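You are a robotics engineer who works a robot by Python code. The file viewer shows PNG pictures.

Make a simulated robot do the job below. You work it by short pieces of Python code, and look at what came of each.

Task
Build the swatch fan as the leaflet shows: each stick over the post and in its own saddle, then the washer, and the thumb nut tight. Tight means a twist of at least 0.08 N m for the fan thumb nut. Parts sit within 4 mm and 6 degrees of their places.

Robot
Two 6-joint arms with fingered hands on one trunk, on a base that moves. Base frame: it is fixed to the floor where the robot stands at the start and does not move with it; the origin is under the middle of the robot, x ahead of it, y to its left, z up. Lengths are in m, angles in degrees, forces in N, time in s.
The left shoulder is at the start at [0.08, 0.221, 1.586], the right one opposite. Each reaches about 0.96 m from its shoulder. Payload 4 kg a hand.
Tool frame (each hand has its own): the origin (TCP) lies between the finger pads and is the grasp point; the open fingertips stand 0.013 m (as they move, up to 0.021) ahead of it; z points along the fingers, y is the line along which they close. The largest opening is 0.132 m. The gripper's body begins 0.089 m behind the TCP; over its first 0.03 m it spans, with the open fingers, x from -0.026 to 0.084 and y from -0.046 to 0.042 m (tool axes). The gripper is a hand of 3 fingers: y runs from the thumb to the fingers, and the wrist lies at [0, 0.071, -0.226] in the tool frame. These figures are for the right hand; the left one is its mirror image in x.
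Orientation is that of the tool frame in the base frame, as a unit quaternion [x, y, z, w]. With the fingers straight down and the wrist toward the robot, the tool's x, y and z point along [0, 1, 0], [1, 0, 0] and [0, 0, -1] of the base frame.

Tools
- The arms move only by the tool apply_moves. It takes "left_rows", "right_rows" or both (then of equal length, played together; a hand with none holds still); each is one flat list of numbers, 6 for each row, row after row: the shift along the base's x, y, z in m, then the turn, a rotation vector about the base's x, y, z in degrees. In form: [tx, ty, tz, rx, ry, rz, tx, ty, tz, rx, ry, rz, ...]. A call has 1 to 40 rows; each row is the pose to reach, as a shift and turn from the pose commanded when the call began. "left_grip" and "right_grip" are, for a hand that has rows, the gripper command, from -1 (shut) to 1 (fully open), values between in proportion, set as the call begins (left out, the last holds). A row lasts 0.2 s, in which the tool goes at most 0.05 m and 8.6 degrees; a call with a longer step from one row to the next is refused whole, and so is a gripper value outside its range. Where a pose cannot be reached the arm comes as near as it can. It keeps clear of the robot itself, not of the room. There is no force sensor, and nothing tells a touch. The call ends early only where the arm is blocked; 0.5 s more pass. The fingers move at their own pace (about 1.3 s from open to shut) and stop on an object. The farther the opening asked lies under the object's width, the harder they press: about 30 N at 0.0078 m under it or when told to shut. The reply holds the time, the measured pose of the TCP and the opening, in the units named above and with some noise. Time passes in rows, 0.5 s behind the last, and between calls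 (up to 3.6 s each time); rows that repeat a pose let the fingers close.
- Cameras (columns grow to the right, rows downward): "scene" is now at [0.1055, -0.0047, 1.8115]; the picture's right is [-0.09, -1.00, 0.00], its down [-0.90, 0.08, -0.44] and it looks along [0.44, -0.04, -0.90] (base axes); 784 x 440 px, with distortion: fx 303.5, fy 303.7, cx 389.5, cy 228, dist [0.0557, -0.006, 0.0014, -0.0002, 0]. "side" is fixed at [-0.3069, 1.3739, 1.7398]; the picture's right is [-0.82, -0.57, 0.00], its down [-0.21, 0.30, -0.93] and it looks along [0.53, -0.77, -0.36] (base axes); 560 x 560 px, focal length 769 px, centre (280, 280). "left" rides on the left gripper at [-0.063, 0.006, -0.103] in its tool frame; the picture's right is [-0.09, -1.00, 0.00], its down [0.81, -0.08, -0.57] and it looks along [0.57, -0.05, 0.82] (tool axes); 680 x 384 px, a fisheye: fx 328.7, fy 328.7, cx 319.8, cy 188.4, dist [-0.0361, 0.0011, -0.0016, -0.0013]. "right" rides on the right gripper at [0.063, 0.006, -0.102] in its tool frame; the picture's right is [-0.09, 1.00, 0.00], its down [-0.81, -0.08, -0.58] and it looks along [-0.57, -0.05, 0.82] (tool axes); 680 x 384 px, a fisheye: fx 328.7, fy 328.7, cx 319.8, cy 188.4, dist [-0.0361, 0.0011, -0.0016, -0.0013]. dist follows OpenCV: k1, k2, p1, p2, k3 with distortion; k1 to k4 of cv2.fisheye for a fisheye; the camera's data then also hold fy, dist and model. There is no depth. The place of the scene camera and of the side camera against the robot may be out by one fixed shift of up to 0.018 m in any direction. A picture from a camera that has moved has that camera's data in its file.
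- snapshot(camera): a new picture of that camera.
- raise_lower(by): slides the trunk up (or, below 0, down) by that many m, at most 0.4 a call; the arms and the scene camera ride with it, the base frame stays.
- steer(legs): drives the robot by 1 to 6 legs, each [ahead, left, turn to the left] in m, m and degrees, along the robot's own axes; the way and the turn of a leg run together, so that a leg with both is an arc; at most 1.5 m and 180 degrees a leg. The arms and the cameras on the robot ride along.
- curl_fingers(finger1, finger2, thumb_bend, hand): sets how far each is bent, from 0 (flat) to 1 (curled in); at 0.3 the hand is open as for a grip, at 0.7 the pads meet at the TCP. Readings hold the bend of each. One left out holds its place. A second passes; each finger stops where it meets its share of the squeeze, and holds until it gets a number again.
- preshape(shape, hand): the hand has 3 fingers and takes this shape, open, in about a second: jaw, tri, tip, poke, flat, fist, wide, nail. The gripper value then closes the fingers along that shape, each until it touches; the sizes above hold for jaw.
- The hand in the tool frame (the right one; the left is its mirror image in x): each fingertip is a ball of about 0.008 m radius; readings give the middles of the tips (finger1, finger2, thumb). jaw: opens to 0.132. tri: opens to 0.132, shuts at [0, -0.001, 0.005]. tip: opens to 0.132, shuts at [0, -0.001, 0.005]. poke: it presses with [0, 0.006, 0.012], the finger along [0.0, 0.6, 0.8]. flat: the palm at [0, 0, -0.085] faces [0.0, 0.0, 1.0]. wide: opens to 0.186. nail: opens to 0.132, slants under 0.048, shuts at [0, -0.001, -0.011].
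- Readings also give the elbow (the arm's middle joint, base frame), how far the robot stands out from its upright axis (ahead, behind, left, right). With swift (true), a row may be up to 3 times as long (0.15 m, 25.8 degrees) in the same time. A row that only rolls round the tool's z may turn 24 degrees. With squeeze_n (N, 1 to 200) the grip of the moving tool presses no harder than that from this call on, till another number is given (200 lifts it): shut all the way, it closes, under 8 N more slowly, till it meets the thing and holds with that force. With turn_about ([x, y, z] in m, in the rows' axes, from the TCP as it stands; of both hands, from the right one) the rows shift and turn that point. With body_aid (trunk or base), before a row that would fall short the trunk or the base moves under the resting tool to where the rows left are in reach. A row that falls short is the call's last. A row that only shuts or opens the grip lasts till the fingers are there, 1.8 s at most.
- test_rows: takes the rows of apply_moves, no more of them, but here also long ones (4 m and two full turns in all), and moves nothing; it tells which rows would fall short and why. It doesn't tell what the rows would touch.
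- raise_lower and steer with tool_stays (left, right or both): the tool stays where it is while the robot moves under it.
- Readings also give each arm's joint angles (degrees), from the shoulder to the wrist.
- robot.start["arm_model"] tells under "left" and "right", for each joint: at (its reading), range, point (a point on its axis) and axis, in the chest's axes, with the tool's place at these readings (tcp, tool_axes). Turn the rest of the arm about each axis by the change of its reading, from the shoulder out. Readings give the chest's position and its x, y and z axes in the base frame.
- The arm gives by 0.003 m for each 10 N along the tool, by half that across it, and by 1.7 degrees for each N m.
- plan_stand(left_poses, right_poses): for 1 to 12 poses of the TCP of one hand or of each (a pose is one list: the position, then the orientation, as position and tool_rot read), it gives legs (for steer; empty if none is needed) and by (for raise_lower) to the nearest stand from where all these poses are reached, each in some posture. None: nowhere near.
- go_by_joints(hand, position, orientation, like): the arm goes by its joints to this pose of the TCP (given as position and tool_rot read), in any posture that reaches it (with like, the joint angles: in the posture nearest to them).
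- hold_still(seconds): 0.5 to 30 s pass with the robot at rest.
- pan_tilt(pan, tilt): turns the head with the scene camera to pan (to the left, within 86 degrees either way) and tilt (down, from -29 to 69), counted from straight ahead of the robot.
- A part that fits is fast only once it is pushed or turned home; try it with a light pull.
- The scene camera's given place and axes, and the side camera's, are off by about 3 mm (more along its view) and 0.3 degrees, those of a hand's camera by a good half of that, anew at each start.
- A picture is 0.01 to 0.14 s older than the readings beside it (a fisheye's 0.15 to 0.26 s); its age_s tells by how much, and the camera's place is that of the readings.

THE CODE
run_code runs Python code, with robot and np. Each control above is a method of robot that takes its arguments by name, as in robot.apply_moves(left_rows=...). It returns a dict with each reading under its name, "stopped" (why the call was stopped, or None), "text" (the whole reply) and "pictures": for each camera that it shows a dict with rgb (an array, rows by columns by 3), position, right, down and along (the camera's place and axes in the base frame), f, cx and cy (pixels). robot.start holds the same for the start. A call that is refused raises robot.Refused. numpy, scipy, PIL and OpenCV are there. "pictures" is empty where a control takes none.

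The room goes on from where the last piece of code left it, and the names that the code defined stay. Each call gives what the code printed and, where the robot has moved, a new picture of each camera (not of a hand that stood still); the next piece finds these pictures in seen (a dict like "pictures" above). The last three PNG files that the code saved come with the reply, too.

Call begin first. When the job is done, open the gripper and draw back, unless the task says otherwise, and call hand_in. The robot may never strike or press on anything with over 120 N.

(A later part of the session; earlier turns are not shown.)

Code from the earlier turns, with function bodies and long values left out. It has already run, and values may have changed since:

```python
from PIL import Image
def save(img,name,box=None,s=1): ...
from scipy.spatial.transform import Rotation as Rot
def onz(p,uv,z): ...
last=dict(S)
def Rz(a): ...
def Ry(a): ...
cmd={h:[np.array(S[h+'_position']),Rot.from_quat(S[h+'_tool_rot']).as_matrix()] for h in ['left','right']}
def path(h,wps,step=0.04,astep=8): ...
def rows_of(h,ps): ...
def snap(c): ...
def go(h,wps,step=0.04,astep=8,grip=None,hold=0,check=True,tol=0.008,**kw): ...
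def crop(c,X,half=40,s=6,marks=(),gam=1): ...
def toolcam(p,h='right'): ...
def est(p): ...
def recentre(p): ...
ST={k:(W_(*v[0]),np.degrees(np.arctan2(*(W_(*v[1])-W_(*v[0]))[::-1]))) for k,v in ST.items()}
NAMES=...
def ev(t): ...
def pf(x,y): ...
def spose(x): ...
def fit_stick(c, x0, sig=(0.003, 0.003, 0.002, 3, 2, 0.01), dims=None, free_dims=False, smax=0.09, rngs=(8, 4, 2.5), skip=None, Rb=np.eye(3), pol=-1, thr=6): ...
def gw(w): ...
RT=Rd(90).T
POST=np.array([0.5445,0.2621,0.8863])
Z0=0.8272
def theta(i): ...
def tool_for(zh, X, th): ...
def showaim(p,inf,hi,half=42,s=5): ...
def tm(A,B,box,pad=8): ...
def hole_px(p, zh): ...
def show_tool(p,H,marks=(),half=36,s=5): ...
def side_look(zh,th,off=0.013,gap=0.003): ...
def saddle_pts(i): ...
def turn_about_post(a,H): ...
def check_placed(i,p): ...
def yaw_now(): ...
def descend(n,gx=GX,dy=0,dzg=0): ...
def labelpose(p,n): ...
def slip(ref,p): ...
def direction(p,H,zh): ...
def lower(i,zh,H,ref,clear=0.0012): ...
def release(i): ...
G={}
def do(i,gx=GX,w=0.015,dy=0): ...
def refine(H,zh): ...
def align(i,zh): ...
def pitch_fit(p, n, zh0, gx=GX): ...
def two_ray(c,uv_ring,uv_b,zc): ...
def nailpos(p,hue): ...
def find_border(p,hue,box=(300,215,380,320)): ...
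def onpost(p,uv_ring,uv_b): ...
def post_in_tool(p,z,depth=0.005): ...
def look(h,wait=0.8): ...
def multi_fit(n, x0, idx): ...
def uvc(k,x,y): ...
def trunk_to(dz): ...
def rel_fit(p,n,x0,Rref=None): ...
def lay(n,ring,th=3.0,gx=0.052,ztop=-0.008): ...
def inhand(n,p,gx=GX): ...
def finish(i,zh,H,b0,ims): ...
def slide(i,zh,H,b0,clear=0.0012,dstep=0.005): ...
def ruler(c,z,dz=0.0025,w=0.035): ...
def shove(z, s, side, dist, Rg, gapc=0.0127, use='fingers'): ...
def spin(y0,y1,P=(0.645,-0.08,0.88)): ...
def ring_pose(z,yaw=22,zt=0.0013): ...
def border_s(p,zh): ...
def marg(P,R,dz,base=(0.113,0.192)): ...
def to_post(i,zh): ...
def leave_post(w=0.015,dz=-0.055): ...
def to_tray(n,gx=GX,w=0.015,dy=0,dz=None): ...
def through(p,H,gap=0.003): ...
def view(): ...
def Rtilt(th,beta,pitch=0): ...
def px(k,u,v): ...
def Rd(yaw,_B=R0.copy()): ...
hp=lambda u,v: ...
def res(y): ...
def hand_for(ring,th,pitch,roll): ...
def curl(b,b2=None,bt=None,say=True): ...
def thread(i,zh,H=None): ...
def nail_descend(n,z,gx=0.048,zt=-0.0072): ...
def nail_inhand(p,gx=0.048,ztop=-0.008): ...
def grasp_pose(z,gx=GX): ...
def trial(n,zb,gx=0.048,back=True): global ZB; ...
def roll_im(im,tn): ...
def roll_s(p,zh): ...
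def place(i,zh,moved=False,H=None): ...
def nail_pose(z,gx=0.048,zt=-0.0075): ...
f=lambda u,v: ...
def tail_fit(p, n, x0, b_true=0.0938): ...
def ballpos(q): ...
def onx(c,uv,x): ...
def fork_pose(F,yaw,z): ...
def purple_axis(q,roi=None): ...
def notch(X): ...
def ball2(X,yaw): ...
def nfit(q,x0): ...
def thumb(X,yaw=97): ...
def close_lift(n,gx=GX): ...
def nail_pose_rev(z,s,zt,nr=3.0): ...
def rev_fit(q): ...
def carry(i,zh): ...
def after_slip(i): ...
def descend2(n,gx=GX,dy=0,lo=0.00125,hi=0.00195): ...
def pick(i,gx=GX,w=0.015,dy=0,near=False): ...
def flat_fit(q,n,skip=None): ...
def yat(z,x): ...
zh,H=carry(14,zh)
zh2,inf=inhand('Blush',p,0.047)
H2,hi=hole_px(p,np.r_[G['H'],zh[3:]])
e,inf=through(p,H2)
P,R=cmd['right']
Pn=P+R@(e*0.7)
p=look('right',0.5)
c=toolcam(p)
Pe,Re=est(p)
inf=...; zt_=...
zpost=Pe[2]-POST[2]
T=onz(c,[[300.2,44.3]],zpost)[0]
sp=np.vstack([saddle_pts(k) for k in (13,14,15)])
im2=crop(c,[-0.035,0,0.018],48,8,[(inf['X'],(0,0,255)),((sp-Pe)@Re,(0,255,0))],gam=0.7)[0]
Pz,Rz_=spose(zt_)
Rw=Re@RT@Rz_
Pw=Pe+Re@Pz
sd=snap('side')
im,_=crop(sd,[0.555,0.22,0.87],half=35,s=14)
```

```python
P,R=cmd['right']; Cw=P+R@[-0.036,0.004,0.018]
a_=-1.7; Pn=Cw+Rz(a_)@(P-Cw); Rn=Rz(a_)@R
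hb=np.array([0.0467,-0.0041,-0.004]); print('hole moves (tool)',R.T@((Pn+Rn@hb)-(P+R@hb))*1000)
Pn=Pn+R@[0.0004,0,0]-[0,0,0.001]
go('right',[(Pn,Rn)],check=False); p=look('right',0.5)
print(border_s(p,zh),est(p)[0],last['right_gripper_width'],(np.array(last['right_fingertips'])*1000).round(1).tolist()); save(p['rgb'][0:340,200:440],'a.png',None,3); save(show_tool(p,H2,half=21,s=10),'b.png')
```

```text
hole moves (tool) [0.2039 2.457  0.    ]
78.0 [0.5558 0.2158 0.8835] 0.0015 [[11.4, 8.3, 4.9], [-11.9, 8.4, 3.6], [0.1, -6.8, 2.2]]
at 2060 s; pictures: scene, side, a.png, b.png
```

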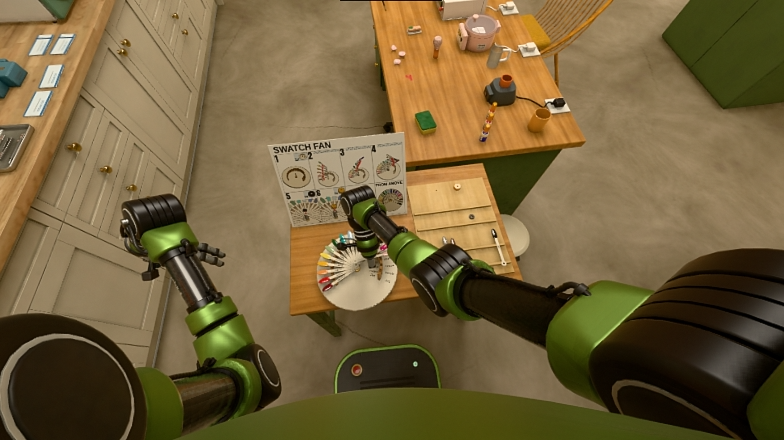

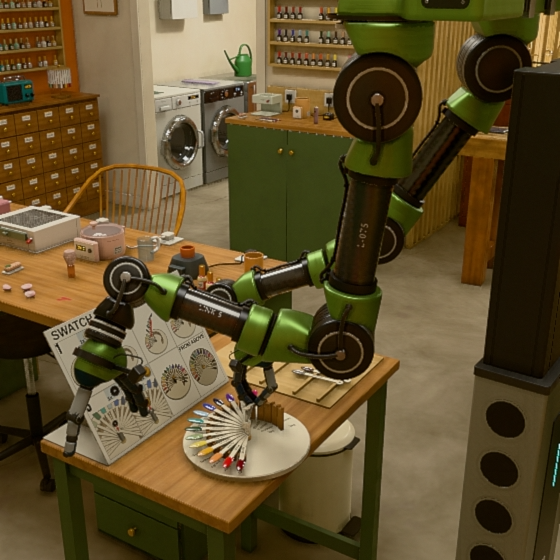

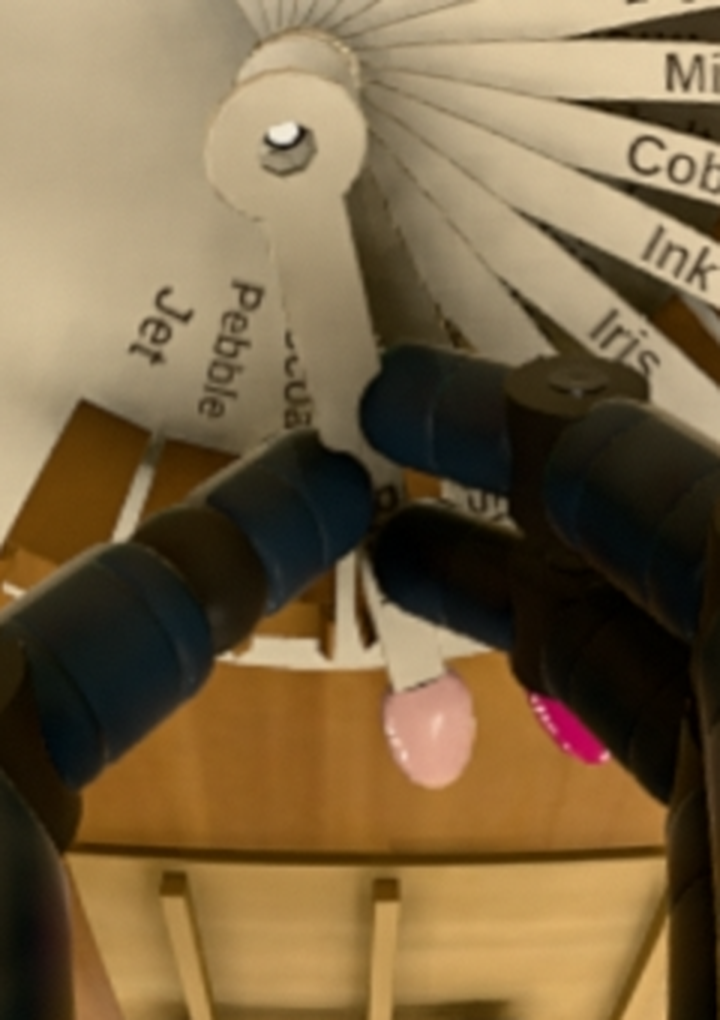

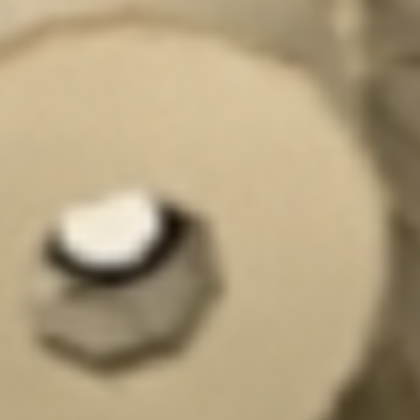

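```python
P,R=cmd['right']; hb=np.array([0.047,-0.0039,-0.0063]); Hw=P+R@hb
ax_y=R[:,1]; ax_x=R[:,0]
def turned(pitch,roll,dz):
    # pitch>0 raises the tail, roll>0 raises the fingers' side
    Q=Rot.from_rotvec(np.radians(-pitch)*ax_y).as_matrix()@Rot.from_rotvec(np.radians(-roll)*ax_x).as_matrix()
    return Hw+Q@(P-Hw)-[0,0,dz],Q@R
Pt,Rt=turned(10,10,0)
print('tail z',(Pt+Rt@[-0.036,0.004,0.012])[2]-(P+R@[-0.036,0.004,0.012])[2],'finger side z',(Pt+Rt@(hb+[0,0.01,0]))[2]-(P+R@(hb+[0,0.01,0]))[2],marg(*turned(12,14,0.004),-0.003),marg(*turned(5,6,0.004),-0.003))
```

```text
tail z 0.016315590832300608 finger side z 0.00171010071662836 10.268361549258756 8.808168274468045
at 2060 s; pictures: none, as the robot has not moved
```

```python
go('right',[(P-[0,0,0.004],R)],step=0.002,check=False); p=look('right',0.5)
print(border_s(p,zh),est(p)[0],last['right_gripper_width'],(np.array(last['right_fingertips'])*1000).round(1).tolist()); save(p['rgb'][0:340,200:440],'a.png',None,3); save(show_tool(p,H2,half=21,s=10),'b.png')
```

```text
80.6 [0.5553 0.2164 0.8794] 0.0015 [[11.4, 8.3, 4.9], [-11.9, 8.4, 3.6], [0.1, -6.8, 2.2]]
at 2061 s; pictures: scene, right, side, a.png, b.png
```

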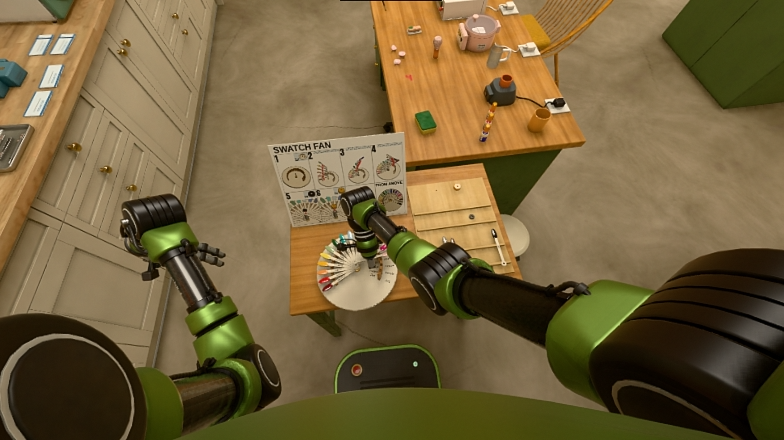

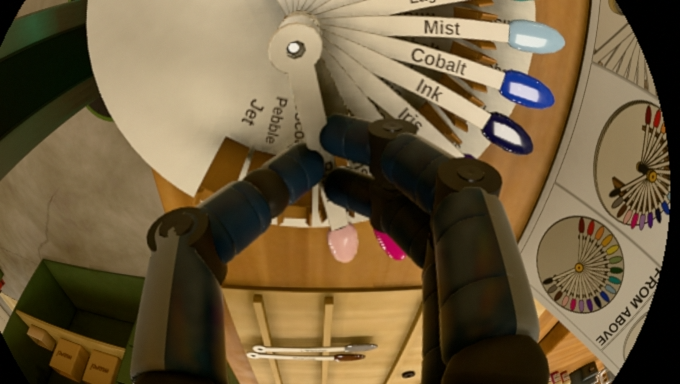

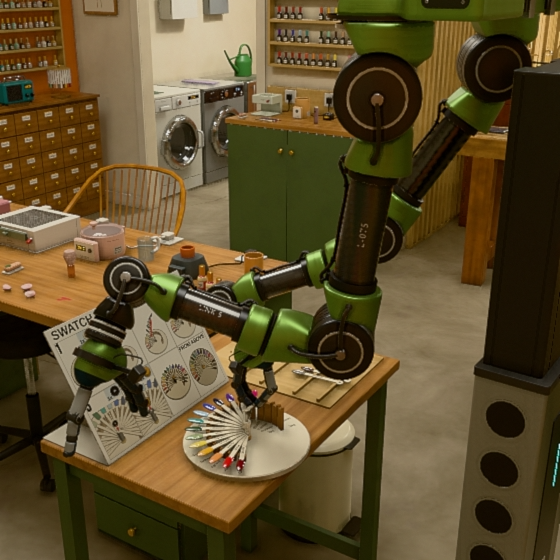

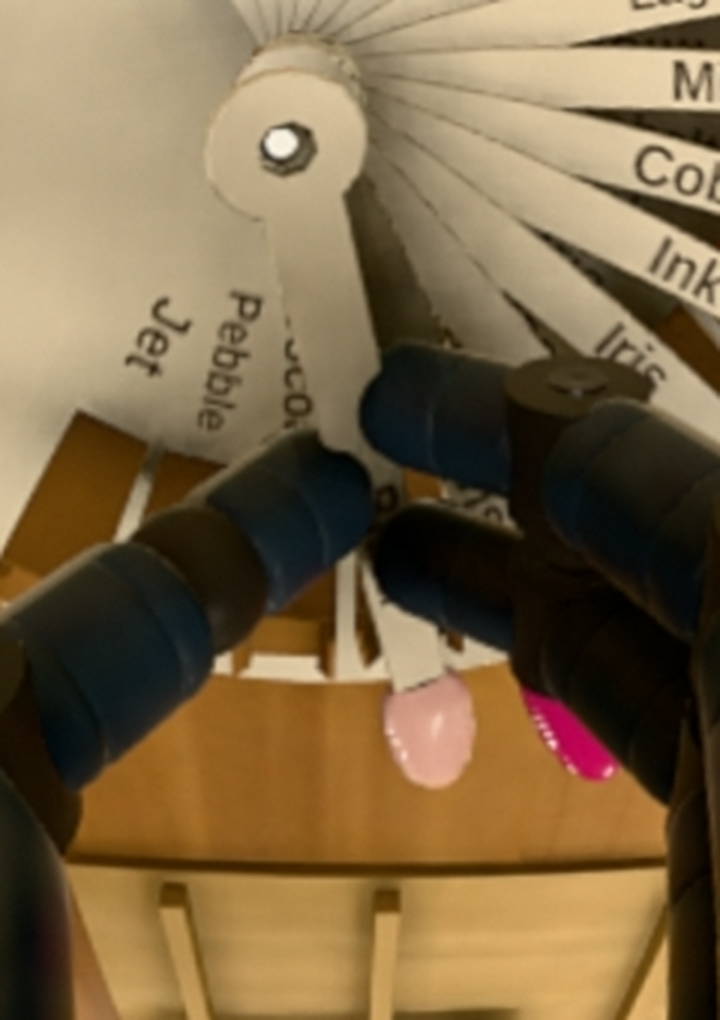

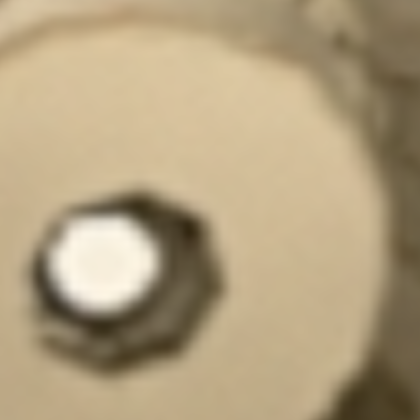

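```python
P,R=cmd['right']; Hw=P+R@hb; ax_y=R[:,1]; ax_x=R[:,0]
go('right',[turned(6,8,0.0015)],step=0.002,astep=2.5); p=look('right',0.5); pa=p
print(border_s(p,zh),est(p)[0],last['right_gripper_width'],(np.array(last['right_fingertips'])*1000).round(1).tolist()); save(p['rgb'][0:340,200:440],'a.png',None,3); save(show_tool(p,H2,half=21,s=10),'b.png')
```

```text
98.6 [0.5573 0.2159 0.8839] 0.0005 [[12.4, 4.6, 4.0], [-12.8, 6.0, 4.2], [-0.3, -3.7, 1.9]]
at 2063 s; pictures: scene, right, side, a.png, b.png
```

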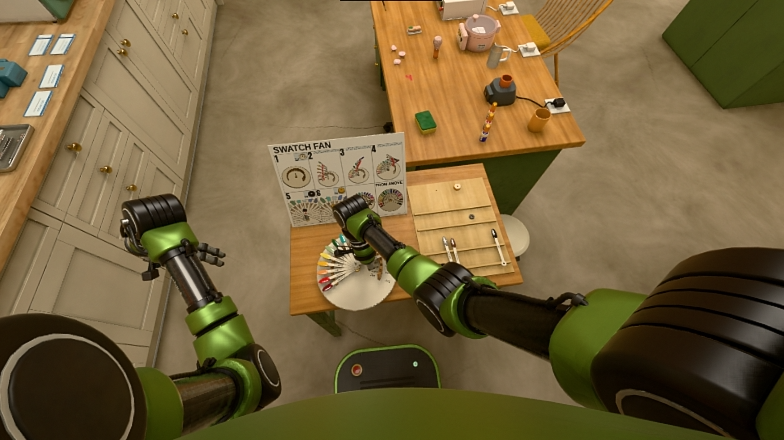

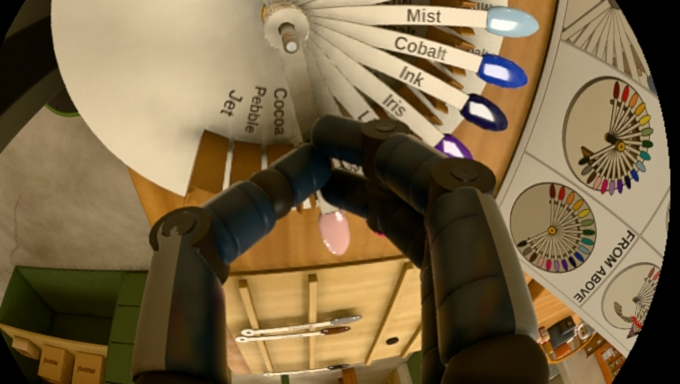

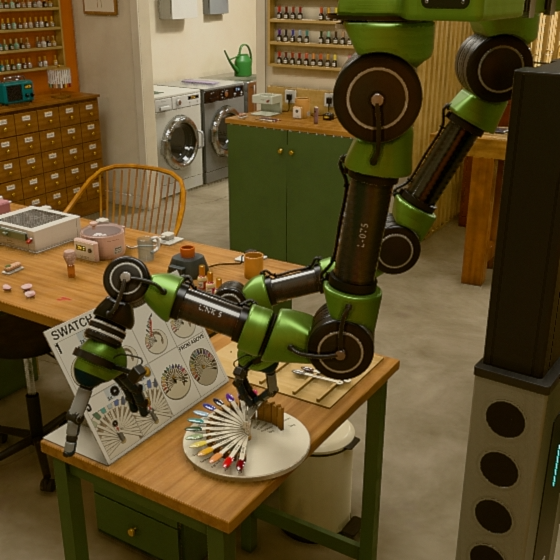

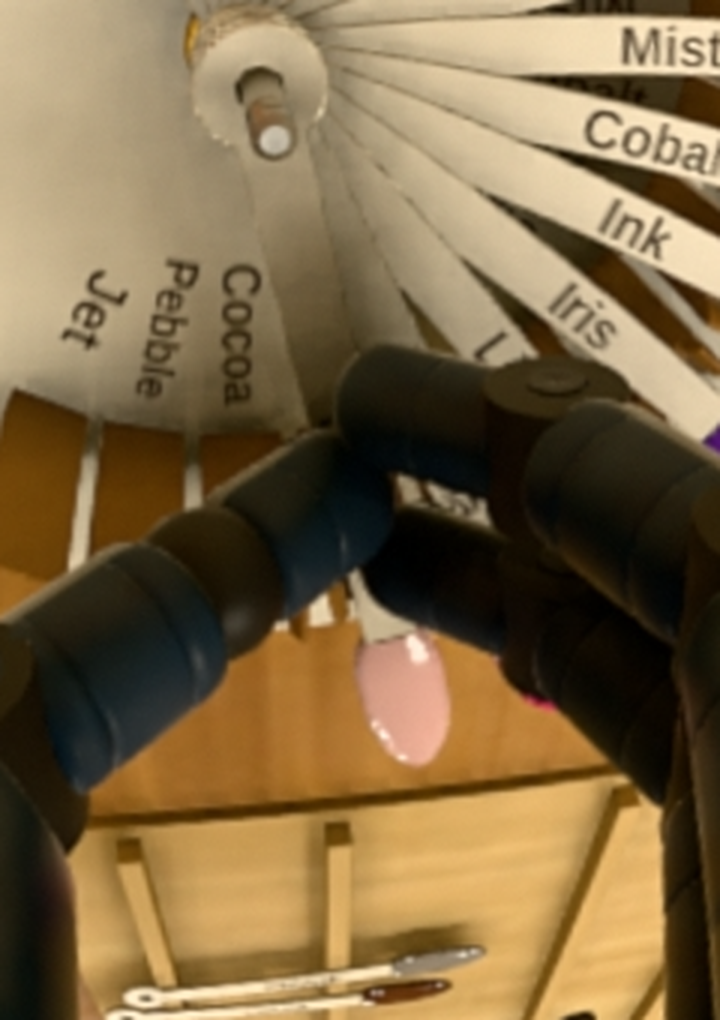

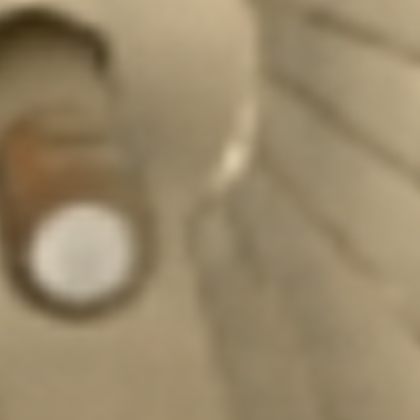

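```python
go('right',[(np.r_[cmd['right'][0][:2],0.893],cmd['right'][1]),(np.r_[P[:2],0.893],Ry(-2)@Rd(theta(14)+90))],step=0.006,astep=4)
go('right',[tuple(cmd['right'])],grip=gw(0.05),hold=4)
p=look('right',0.5); im,sh,c=check_placed(14,p); print(sh)
im2=crop(c,np.r_[POST[:2],Z0+0.0024*14+0.005]+0.082*ev(theta(14)),60,6,[(saddle_pts(14),(0,255,0))])[0]; save(im2,'a.png'); save(im,'b.png')
```

```text
(0.00026362887, 0.79622882604599)
at 2067 s; pictures: scene, right, side, a.png, b.png
```

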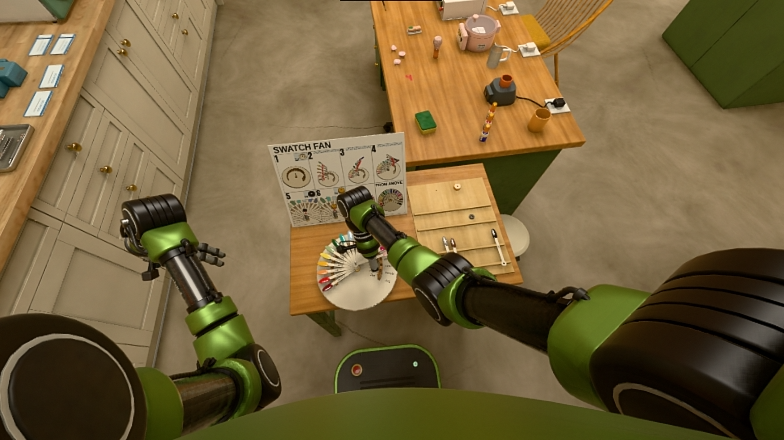

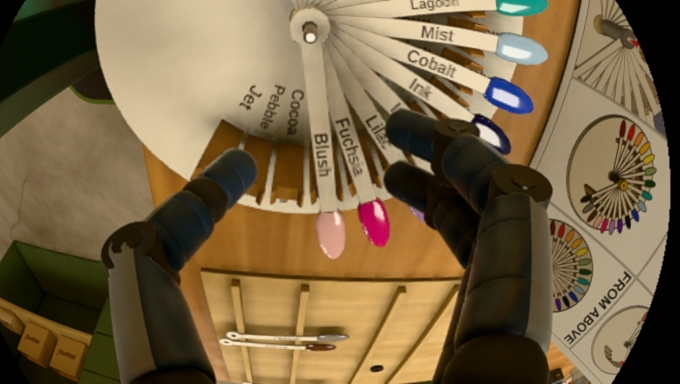

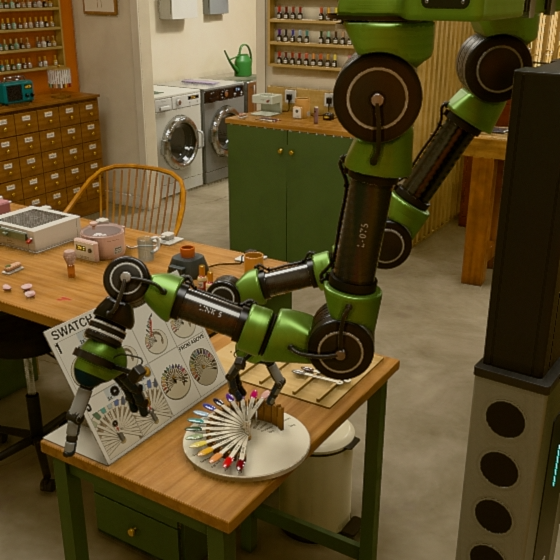

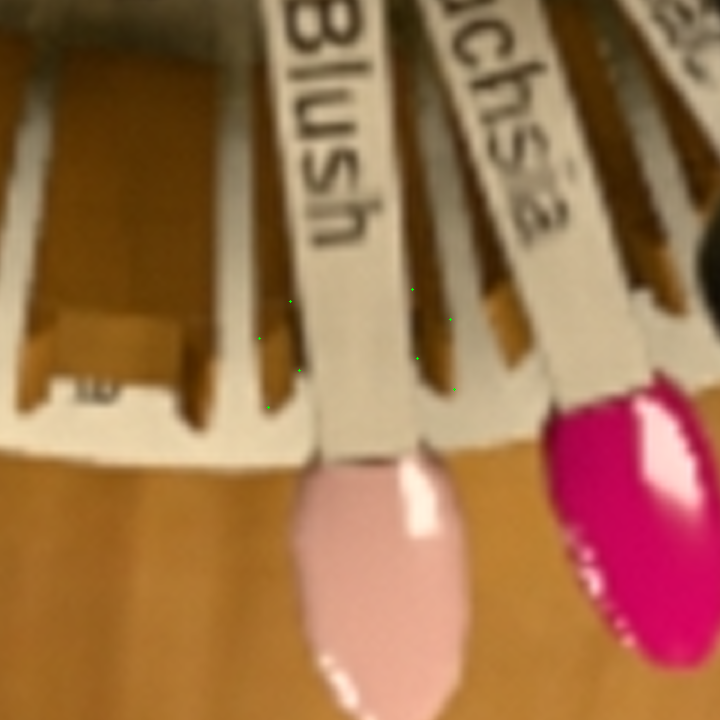

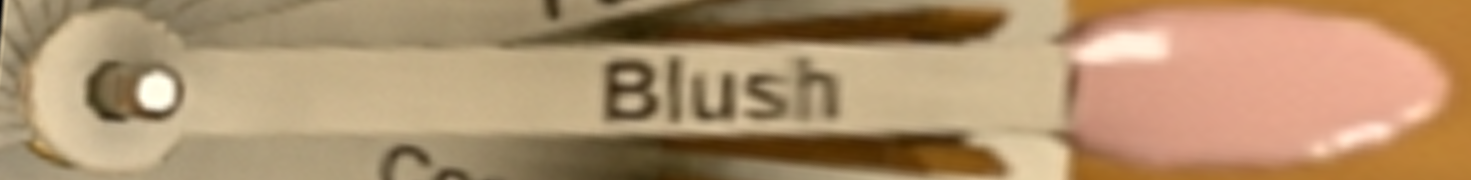

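```python
print([round(float(marg([0.548,y,0.822],Rd(93),dz)),1) for y in (-0.06,-0.11,-0.2) for dz in (-0.003,-0.02,-0.035)])
for i in (15,16,17):
    P1,R1=tool_for(np.array([0.047,-0.001,0.002,0]),POST+[0,0,0.007]+0.013*ev(theta(i)+90),theta(i)); print(i,P1,marg(P1,R1,-0.003),marg(P1+[0,0,0.004],R1,-0.003))
leave_post(0.04,None)
go('right',[([0.556,-0.05,0.86],Rd(96)),([0.556,-0.05,0.848],Rd(96))],step=0.03)
q=look('right'); save(q['rgb'],'a.png',None,2)
ST['Pebble']=(np.array([0.5058,-0.0613]),6.7)
zc=flat_fit(q,'Cocoa',(0.04,0.085)); zp=flat_fit(q,'Pebble',(0.04,0.085))
```

```text
[39.3, 36.7, 34.6, 44.3, 41.8, 39.6, 53.6, 51.1, 48.9]
15 [0.5592 0.2153 0.8953] 6.379891996779179 5.478700550064076
16 [0.5474 0.2131 0.8953] 8.740268304763518 7.968430137398812
17 [0.5355 0.2139 0.8953] 13.296786206239688 12.619498203379848
Cocoa [497.7 -81.  820.3] 3.1 [14, 16, 44] 0.14
Pebble [507.4 -60.9 820.3] 6.5 [34, 24, 46] 0.17
at 2072 s; pictures: scene, right, side, a.png
```

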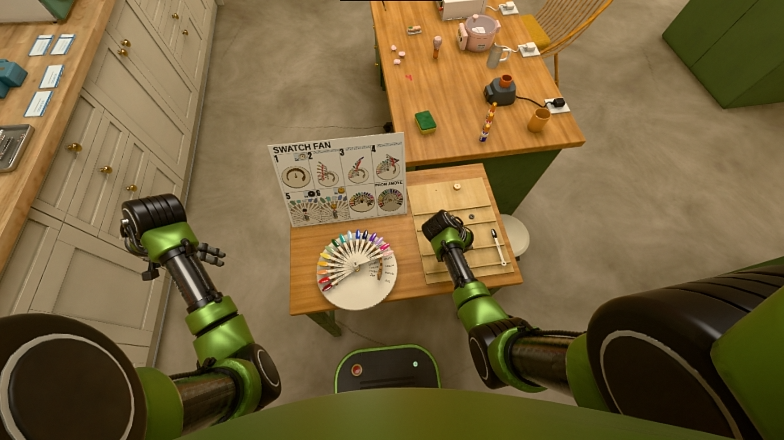

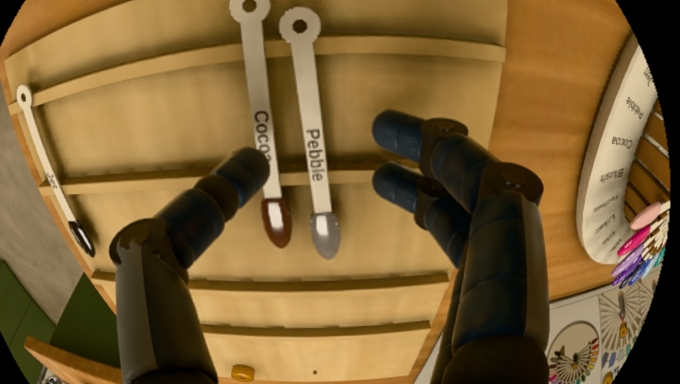

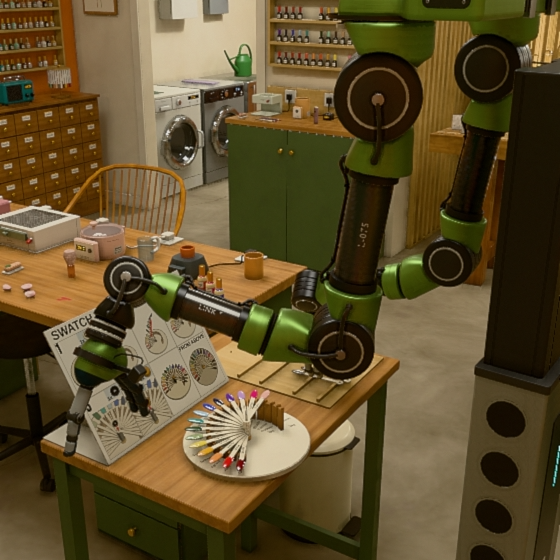

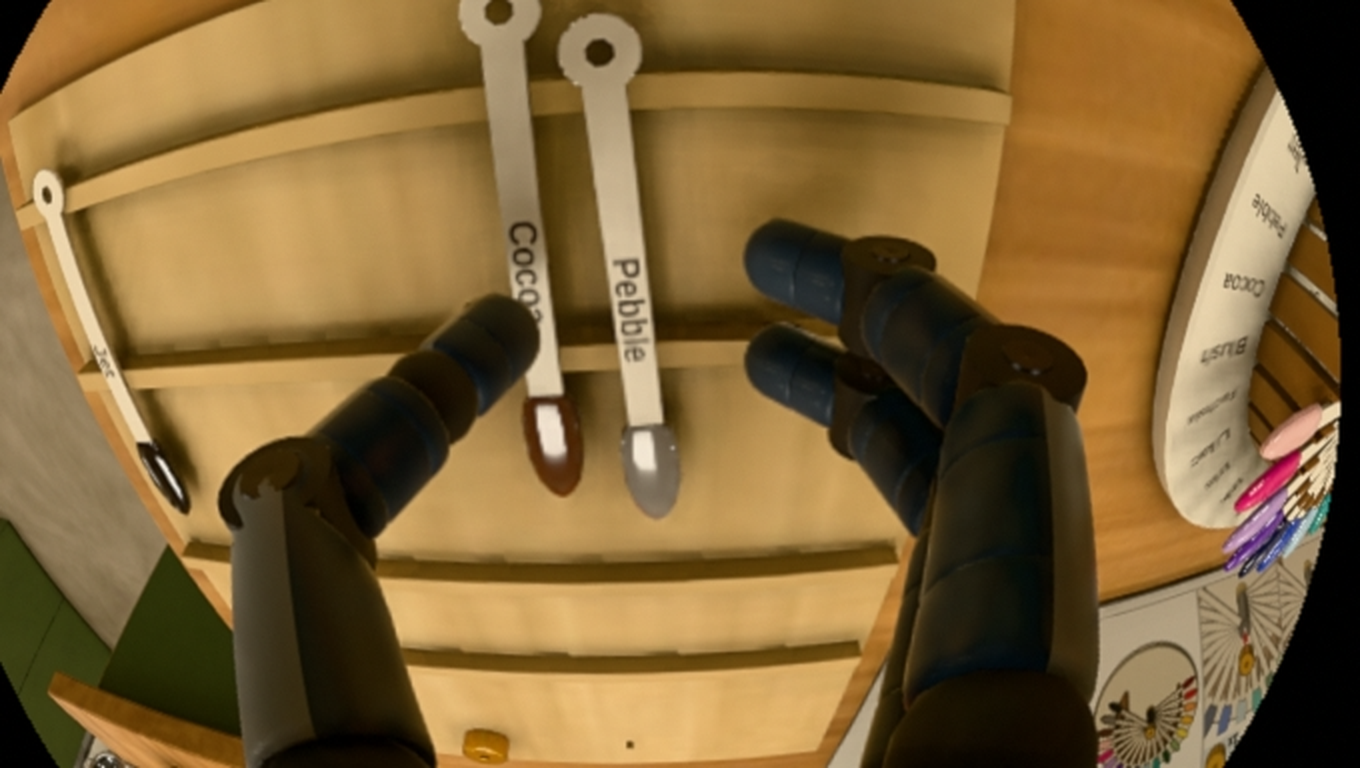

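```python
recentre(q); tt=np.array(last['right_fingertips'][2]); xs=zp[0]+0.0575; ym=(yat(zp,xs)+yat(zc,xs))/2+0.0003
go('right',[thumb([xs,ym,0.833],95)],step=0.005); recentre(look('right'))
go('right',[thumb([xs,ym,0.8250],95)],step=0.002); q0=look('right',0.5)
go('right',[thumb([xs,ym+0.004,0.8240],95),thumb([xs-0.001,ym+0.020,0.8235],95)],step=0.0015); q1=look('right',0.5)
go('right',[thumb([xs-0.001,ym+0.018,0.8235],95),thumb([xs-0.012,ym+0.004,0.842],95)],step=0.005); q2=look('right',0.5)
save(np.hstack([q['rgb'][0:340,160:440] for q in (q0,q1,q2)]),'a.png',None,1.8)
ST['Pebble']=(zp[:2]+[-0.001,0.023],zp[3]-3); zp=flat_fit(q2,'Pebble'); ST['Pebble']=(zp[:2],zp[3]); ST['Cocoa']=(zc[:2],zc[3])
```

```text
Pebble [507.4 -37.4 820.3] 0.7 [31, 24, 106] 0.18
at 2082 s; pictures: scene, right, side, a.png
```

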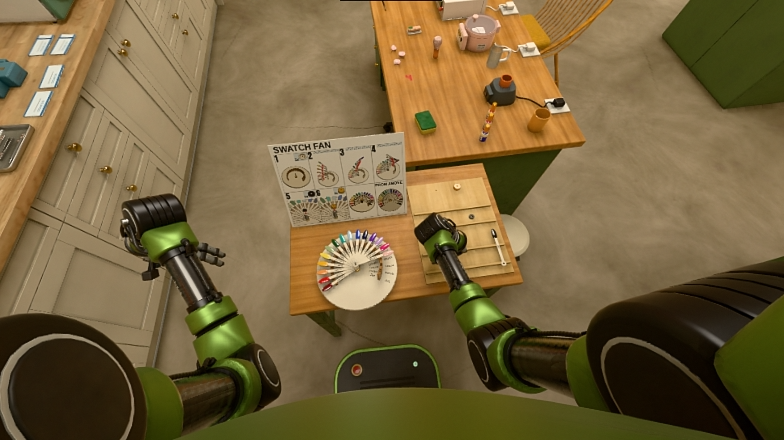

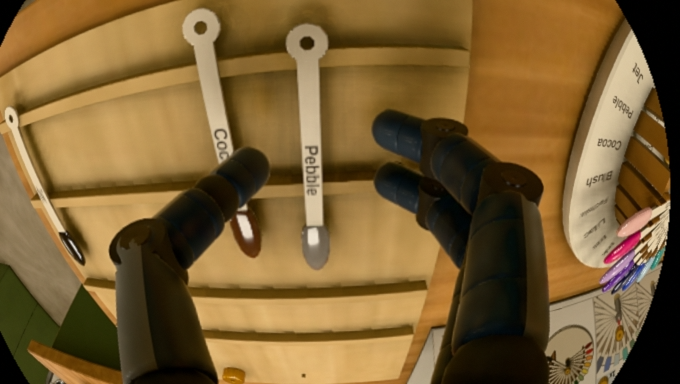

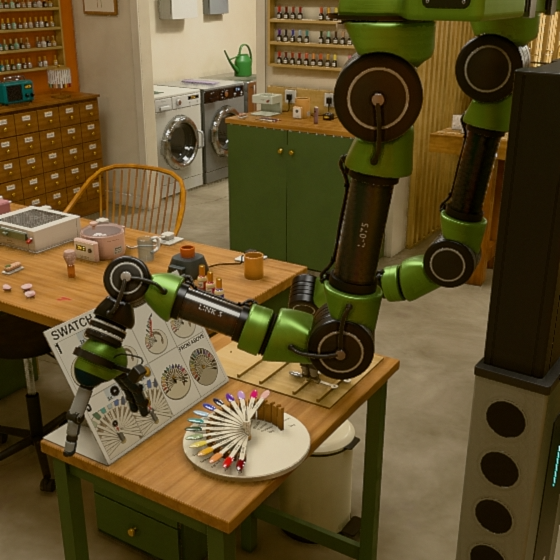

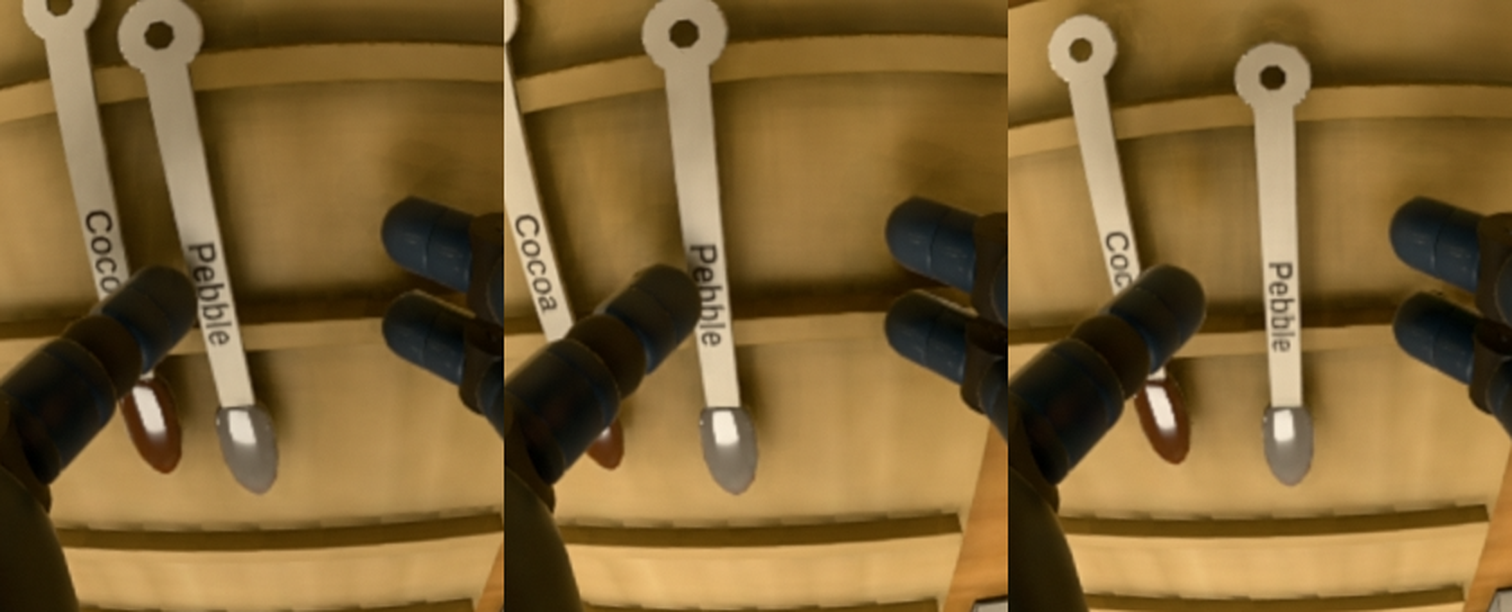

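```python
HR=1.0
def quick(i,gx):
    n=NAMES[i]; th=theta(i)
    to_tray(n,gx,0.015,0,dz=-0.003); p,zh=descend2(n,gx,0,0.0013,0.0020); G['pre']=p; b=border_s(p,zh); print('   roll',roll_s(p,zh),'b',b); assert abs(b-94.0)<1.3
    t0=last['time_s']
    go('right',[tuple(cmd['right'])],grip=-1,hold=1,squeeze_n=5)
    go('right',[(cmd['right'][0]+[0,0,0.005],cmd['right'][1])],step=0.0025)
    p=look('right',0.5); zh,inf=inhand(n,p,gx); r1=roll_s(p,zh); print('   roll',r1); G['p1']=p; G['zh']=zh; assert inf['q']>0.4 and 0.0004<zh[2]<0.0026 and abs(r1)<5.5,'bad hold'
    P1,R1=tool_for(zh,POST+[0,0,0.0095]+0.013*ev(th+90),th); P,R=cmd['right']; y0=yaw_now(); y1=th+90; y0=(y0-y1+180)%360-180+y1
    go('right',[(P+[0,0,0.025],R),([0.585,0.02,0.875],Rd(0.65*y0+0.35*y1)),([0.575,0.10,0.894],Rd(0.2*y0+0.8*y1)),(P1,R1)],step=0.025,astep=7)
    p=look('right',0.5); recentre(p); zh,inf=inhand(n,p,gx); r1=roll_s(p,zh); print('   roll',r1); G['zh']=zh; assert inf['q']>0.4 and abs(r1)<7
    H,ref,ims=align(i,zh); save(np.hstack(ims),'a.png'); print(border_s(ref,zh),roll_s(ref,zh),est(ref)[0],H*1000,'held',last['time_s']-t0); return zh,H
for i in (15,16,17):
    y1=theta(i)+90; print([round(float(marg(Pk,Rd(yk),-0.003)),1) for Pk,yk in (([0.585,0.02,0.875],0.65*93+0.35*y1),([0.58,0.06,0.885],0.42*93+0.58*y1),([0.575,0.10,0.894],0.2*93+0.8*y1),([0.565,0.16,0.895],0.1*93+0.9*y1))])
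```

```text
[11.8, 2.8, -1.0, 1.2]
[10.2, 1.5, -0.6, 3.1]
[8.7, 0.7, 0.7, 6.1]
at 2082 s; pictures: none, as the robot has not moved
```

```python
def quick(i,gx):
    n=NAMES[i]; th=theta(i)
    to_tray(n,gx,0.015,0,dz=-0.003); p,zh=descend2(n,gx,0,0.0013,0.0020); G['pre']=p; b=border_s(p,zh); print('   roll',roll_s(p,zh),'b',b); assert abs(b-94.0)<1.3
    def way(zh):
        P1,R1=tool_for(zh,POST+[0,0,0.0095]+0.013*ev(th+90),th); P,R=cmd['right']; y0=yaw_now(); y1=th+90; y0=(y0-y1+180)%360-180+y1
        return [(P+[0,0,0.025],R),([0.60,0.02,0.875],Ry(-2)@Rd(0.65*y0+0.35*y1)),([0.60,0.10,0.894],Ry(-4)@Rd(0.2*y0+0.8*y1)),(P1,R1)]
    t=robot.test_rows(right_rows=rows_of('right',path('right',way(zh),0.025,7)))['text']; assert 'every row is in reach' in t,t
    t0=last['time_s']
    go('right',[tuple(cmd['right'])],grip=-1,hold=1,squeeze_n=5)
    go('right',[(cmd['right'][0]+[0,0,0.005],cmd['right'][1])],step=0.0025)
    p=look('right',0.5); zh,inf=inhand(n,p,gx); r1=roll_s(p,zh); print('   roll',r1); G['p1']=p; G['zh']=zh; assert inf['q']>0.4 and 0.0004<zh[2]<0.0026 and abs(r1)<5.5,'bad hold'
    go('right',way(zh),step=0.025,astep=7)
    p=look('right',0.5); recentre(p); zh,inf=inhand(n,p,gx); r1=roll_s(p,zh); print('   roll',r1); G['zh']=zh; assert inf['q']>0.4 and abs(r1)<7
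    H,ref,ims=align(i,zh); save(np.hstack(ims),'a.png'); print(border_s(ref,zh),roll_s(ref,zh),est(ref)[0],H*1000,'held',last['time_s']-t0); return zh,H
zh,H=quick(15,0.051)
```

```text
Cocoa world [497.3294 -80.8966 820.4181] [3.1 0. ] [24, 23, 106] 0.26 0.88
Cocoa world [496.7394 -81.8287 821.5934] [3.19 0.  ] [33, 23, 106] 0.27 0.88
  corr [-0.77 -0.87 -1.73]
Cocoa world [497.0561 -80.9471 820.0641] [3.16 0.  ] [31, 22, 105] 0.3 0.88
  corr [ 0.51  0.65 -0.15]
Cocoa world [497.6635 -80.5123 820.9073] [3.1 0. ] [32, 20, 105] 0.28 0.88
  corr [ 0.06 -0.58 -0.08]
in hand [50.99 -1.    1.55] -0.08 [32, 20, 105] 0.88 w 0.0167 border 94.1
   roll -2.1 b 94.1
in hand [51.21 -2.65  0.8 ] 2.63 [27, 21, 86] 0.83 w 0.0068 border 94.8
   roll -5.7
Traceback (most recent call last):
  File "code277", line 15, in <module>
    zh,H=quick(15,0.051)
         ~~~~~^^^^^^^^^^
  File "code277", line 11, in quick
    p=look('right',0.5); zh,inf=inhand(n,p,gx); r1=roll_s(p,zh); print('   roll',r1); G['p1']=p; G['zh']=zh; assert inf['q']>0.4 and 0.0004<zh[2]<0.0026 and abs(r1)<5.5,'bad hold'
                                                                                                                    ^^^^^^^^^^^^^^^^^^^^^^^^^^^^^^^^^^^^^^^^^^^^^^^^^^^^
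AssertionError: bad hold
at 2092 s; pictures: scene, right, side
```

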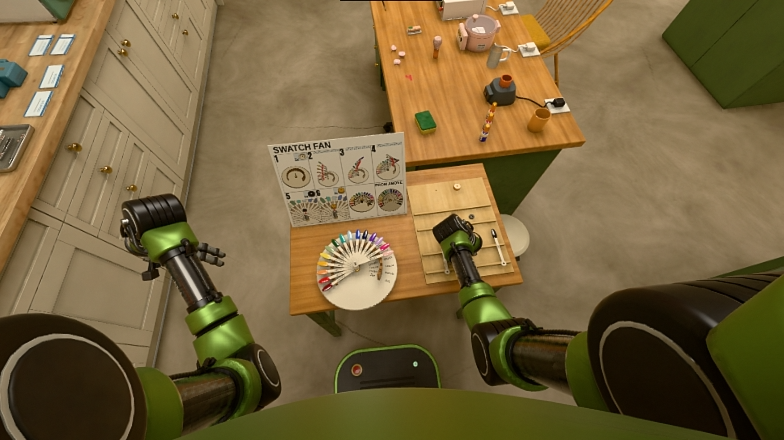

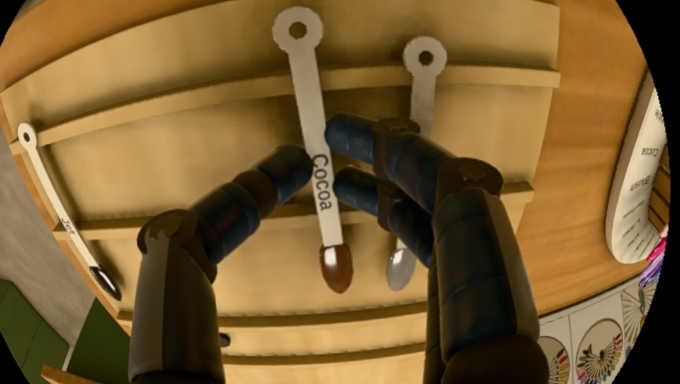

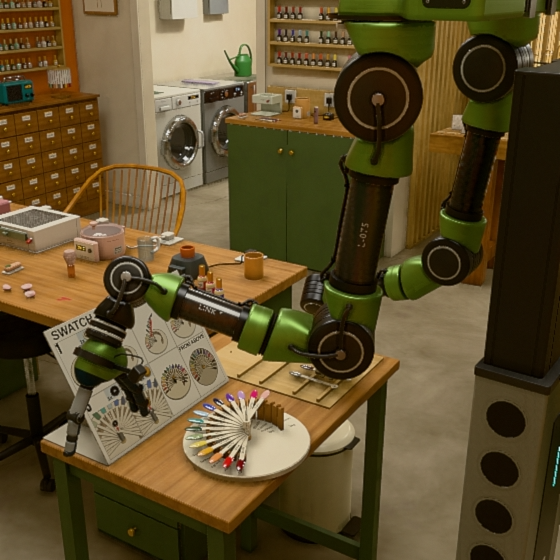

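```python
def putback():
    go('right',[(cmd['right'][0]-[0,0,0.0045],cmd['right'][1])],step=0.0025)
    go('right',[tuple(cmd['right'])],grip=gw(0.016),hold=3)
    go('right',[(cmd['right'][0]+[0,0,0.014],cmd['right'][1])],step=0.007)
def quick(i,gx,near=False):
    n=NAMES[i]; th=theta(i)
    if not near: to_tray(n,gx,0.015,0,dz=-0.003)
    def way(zh):
        P1,R1=tool_for(zh,POST+[0,0,0.0095]+0.013*ev(th+90),th); P,R=cmd['right']; y0=yaw_now(); y1=th+90; y0=(y0-y1+180)%360-180+y1
        return [(P+[0,0,0.025],R),([0.60,0.02,0.875],Ry(-2)@Rd(0.65*y0+0.35*y1)),([0.60,0.10,0.894],Ry(-4)@Rd(0.2*y0+0.8*y1)),(P1,R1)]
    for k in range(3):
        p,zh=descend2(n,gx,0,0.0016,0.0022); G['pre']=p; b=border_s(p,zh); print('   roll',roll_s(p,zh),'b',b); assert abs(b-94.0)<1.3
        t=robot.test_rows(right_rows=rows_of('right',path('right',way(zh),0.025,7)))['text']; assert 'every row is in reach' in t,t
        t0=last['time_s']
        go('right',[tuple(cmd['right'])],grip=-1,hold=1,squeeze_n=5)
        go('right',[(cmd['right'][0]+[0,0,0.005],cmd['right'][1])],step=0.0025)
        p=look('right',0.5); zh,inf=inhand(n,p,gx); r1=roll_s(p,zh); print('   roll',r1,(np.array(last['right_fingertips'])*1000).round(1).tolist()); G['p1']=p; G['zh']=zh; assert inf['q']>0.4,'lost'
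        if 0.0008<zh[2]<0.0024 and abs(r1)<4.2 and abs(zh[3])<2: break
        assert k<2 and abs(r1)<12,'bad hold'
        putback()
    go('right',way(zh),step=0.025,astep=7)
    p=look('right',0.5); recentre(p); zh,inf=inhand(n,p,gx); r1=roll_s(p,zh); print('   roll',r1); G['zh']=zh; assert inf['q']>0.4 and abs(r1)<7
    H,ref,ims=align(i,zh); save(np.hstack(ims),'a.png'); print(border_s(ref,zh),roll_s(ref,zh),est(ref)[0],H*1000,'held',last['time_s']-t0); return zh,H
HR=1.5; ZB=0.0031
putback(); zh,H=quick(15,0.051,True)
```

```text
Cocoa world [497.2188 -84.9784 821.2195] [7.32 0.  ] [33, 24, 106] 0.22 0.88
Cocoa world [497.4213 -84.3423 821.6207] [7.25 0.  ] [34, 22, 106] 0.29 0.88
  corr [ 0.88 -0.38 -1.15]
Cocoa world [496.735  -84.8147 820.6614] [7.25 0.  ] [34, 22, 103] 0.25 0.88
  corr [0.16 0.35 0.32]
in hand [50.8  -0.29  1.55] 0.18 [34, 22, 103] 0.88 w 0.0161 border 93.9
in hand [50.92 -0.31  1.55] 0.17 [35, 23, 104] 0.88 w 0.0161 border 93.9
in hand [50.78 -0.76  2.07] 0.18 [31, 22, 105] 0.87 w 0.0161 border 94.0
   roll -0.1 b 94.0
in hand [50.74 -2.96  1.78] 2.46 [31, 22, 84] 0.84 w 0.0057 border 94.1
   roll -3.3 [[12.1, 9.1, 4.5], [-11.7, 11.0, 5.3], [-0.4, -12.0, 3.9]]
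Cocoa world [497.7524 -86.5158 821.0526] [9.69 0.  ] [33, 23, 106] 0.25 0.88
Cocoa world [497.9035 -87.3411 821.1038] [9.61 0.  ] [35, 23, 105] 0.26 0.88
  corr [-0.29 -0.08 -1.52]
Cocoa world [498.1579 -87.2907 821.39  ] [9.69 0.  ] [31, 23, 103] 0.28 0.88
  corr [-0.25 -0.17  0.07]
in hand [51.25 -0.6   1.89] -0.01 [31, 21, 103] 0.88 w 0.0145 border 93.8
   roll -1.4 b 93.8
in hand [51.21 -0.6   1.44] 0.36 [33, 20, 86] 0.84 w 0.0043 border 93.8
   roll -2.0 [[12.0, 10.4, 6.1], [-11.5, 10.9, 5.1], [0.8, -11.3, 3.5]]
in hand [50.93 -0.51  1.96] 0.42 [27, 13, 65] 0.84 w 0.0041 border 94.6
   roll -3.2
post [544.12 261.8 ] 31 / 31 hole [51.13 -0.43] 24 3.0 z err -0.19
  hole [-0.  -0.2] 19 err [-0.7  0.6] 193.3 [-1.0, 0.5]
  hole [0.2 0. ] 18 err [-0.2  0.2] 198.1 [-0.4, 0.1]
94.5 -2.2 [0.5454 0.2107 0.8938] [51.1296 -0.4326  1.9629] held 13.0
at 2124 s; pictures: scene, right, side, a.png
```

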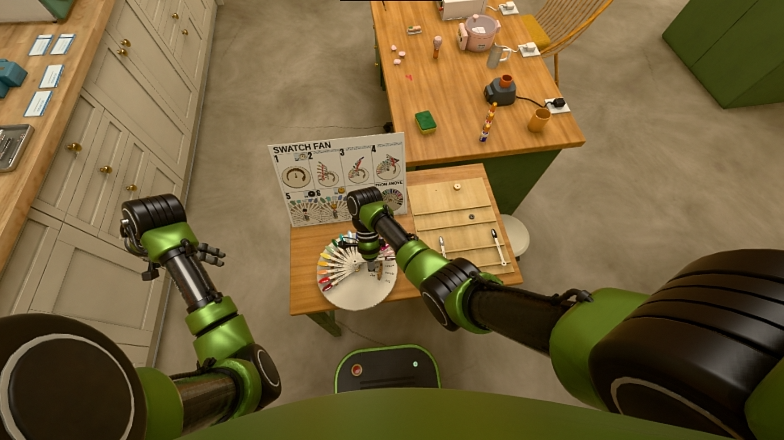

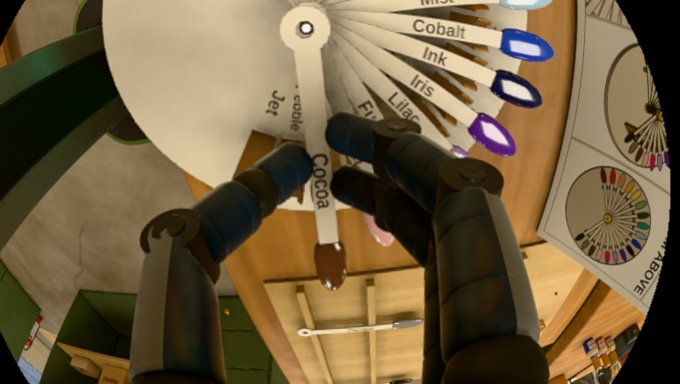

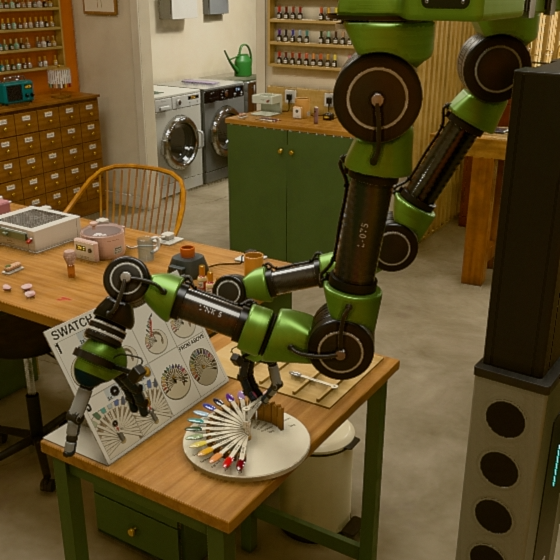

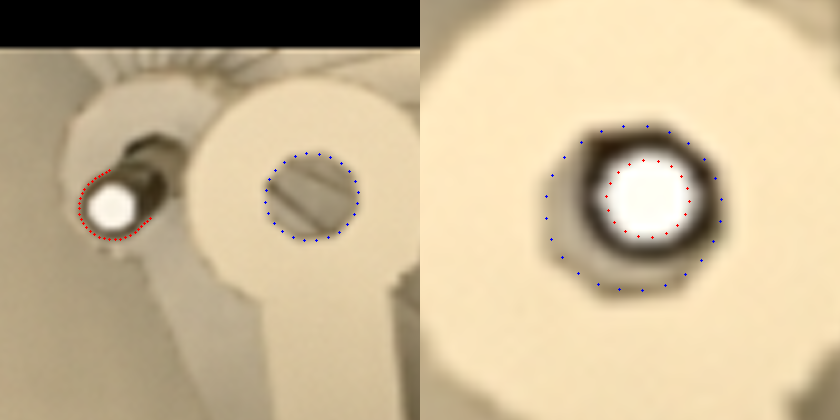

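```python
place(15,zh,H=H)
```

```text
hole [-0. -0.] 23 err [-0.1  0.2] 185.7 [-0.3, 0.1]
  thread 94.5 [93.3, 93.2, 93.3, 94.1]
  slide 94.5 [(94.0, -0.1, 0.4), (94.0, -0.0, 0.5)]
  dir [1.65, -0.03] [10, 6, 26] z 0.53
placed Cocoa (0.0002373981, 0.7535021901130676)
at 2138 s; pictures: scene, right, side, a.png
```

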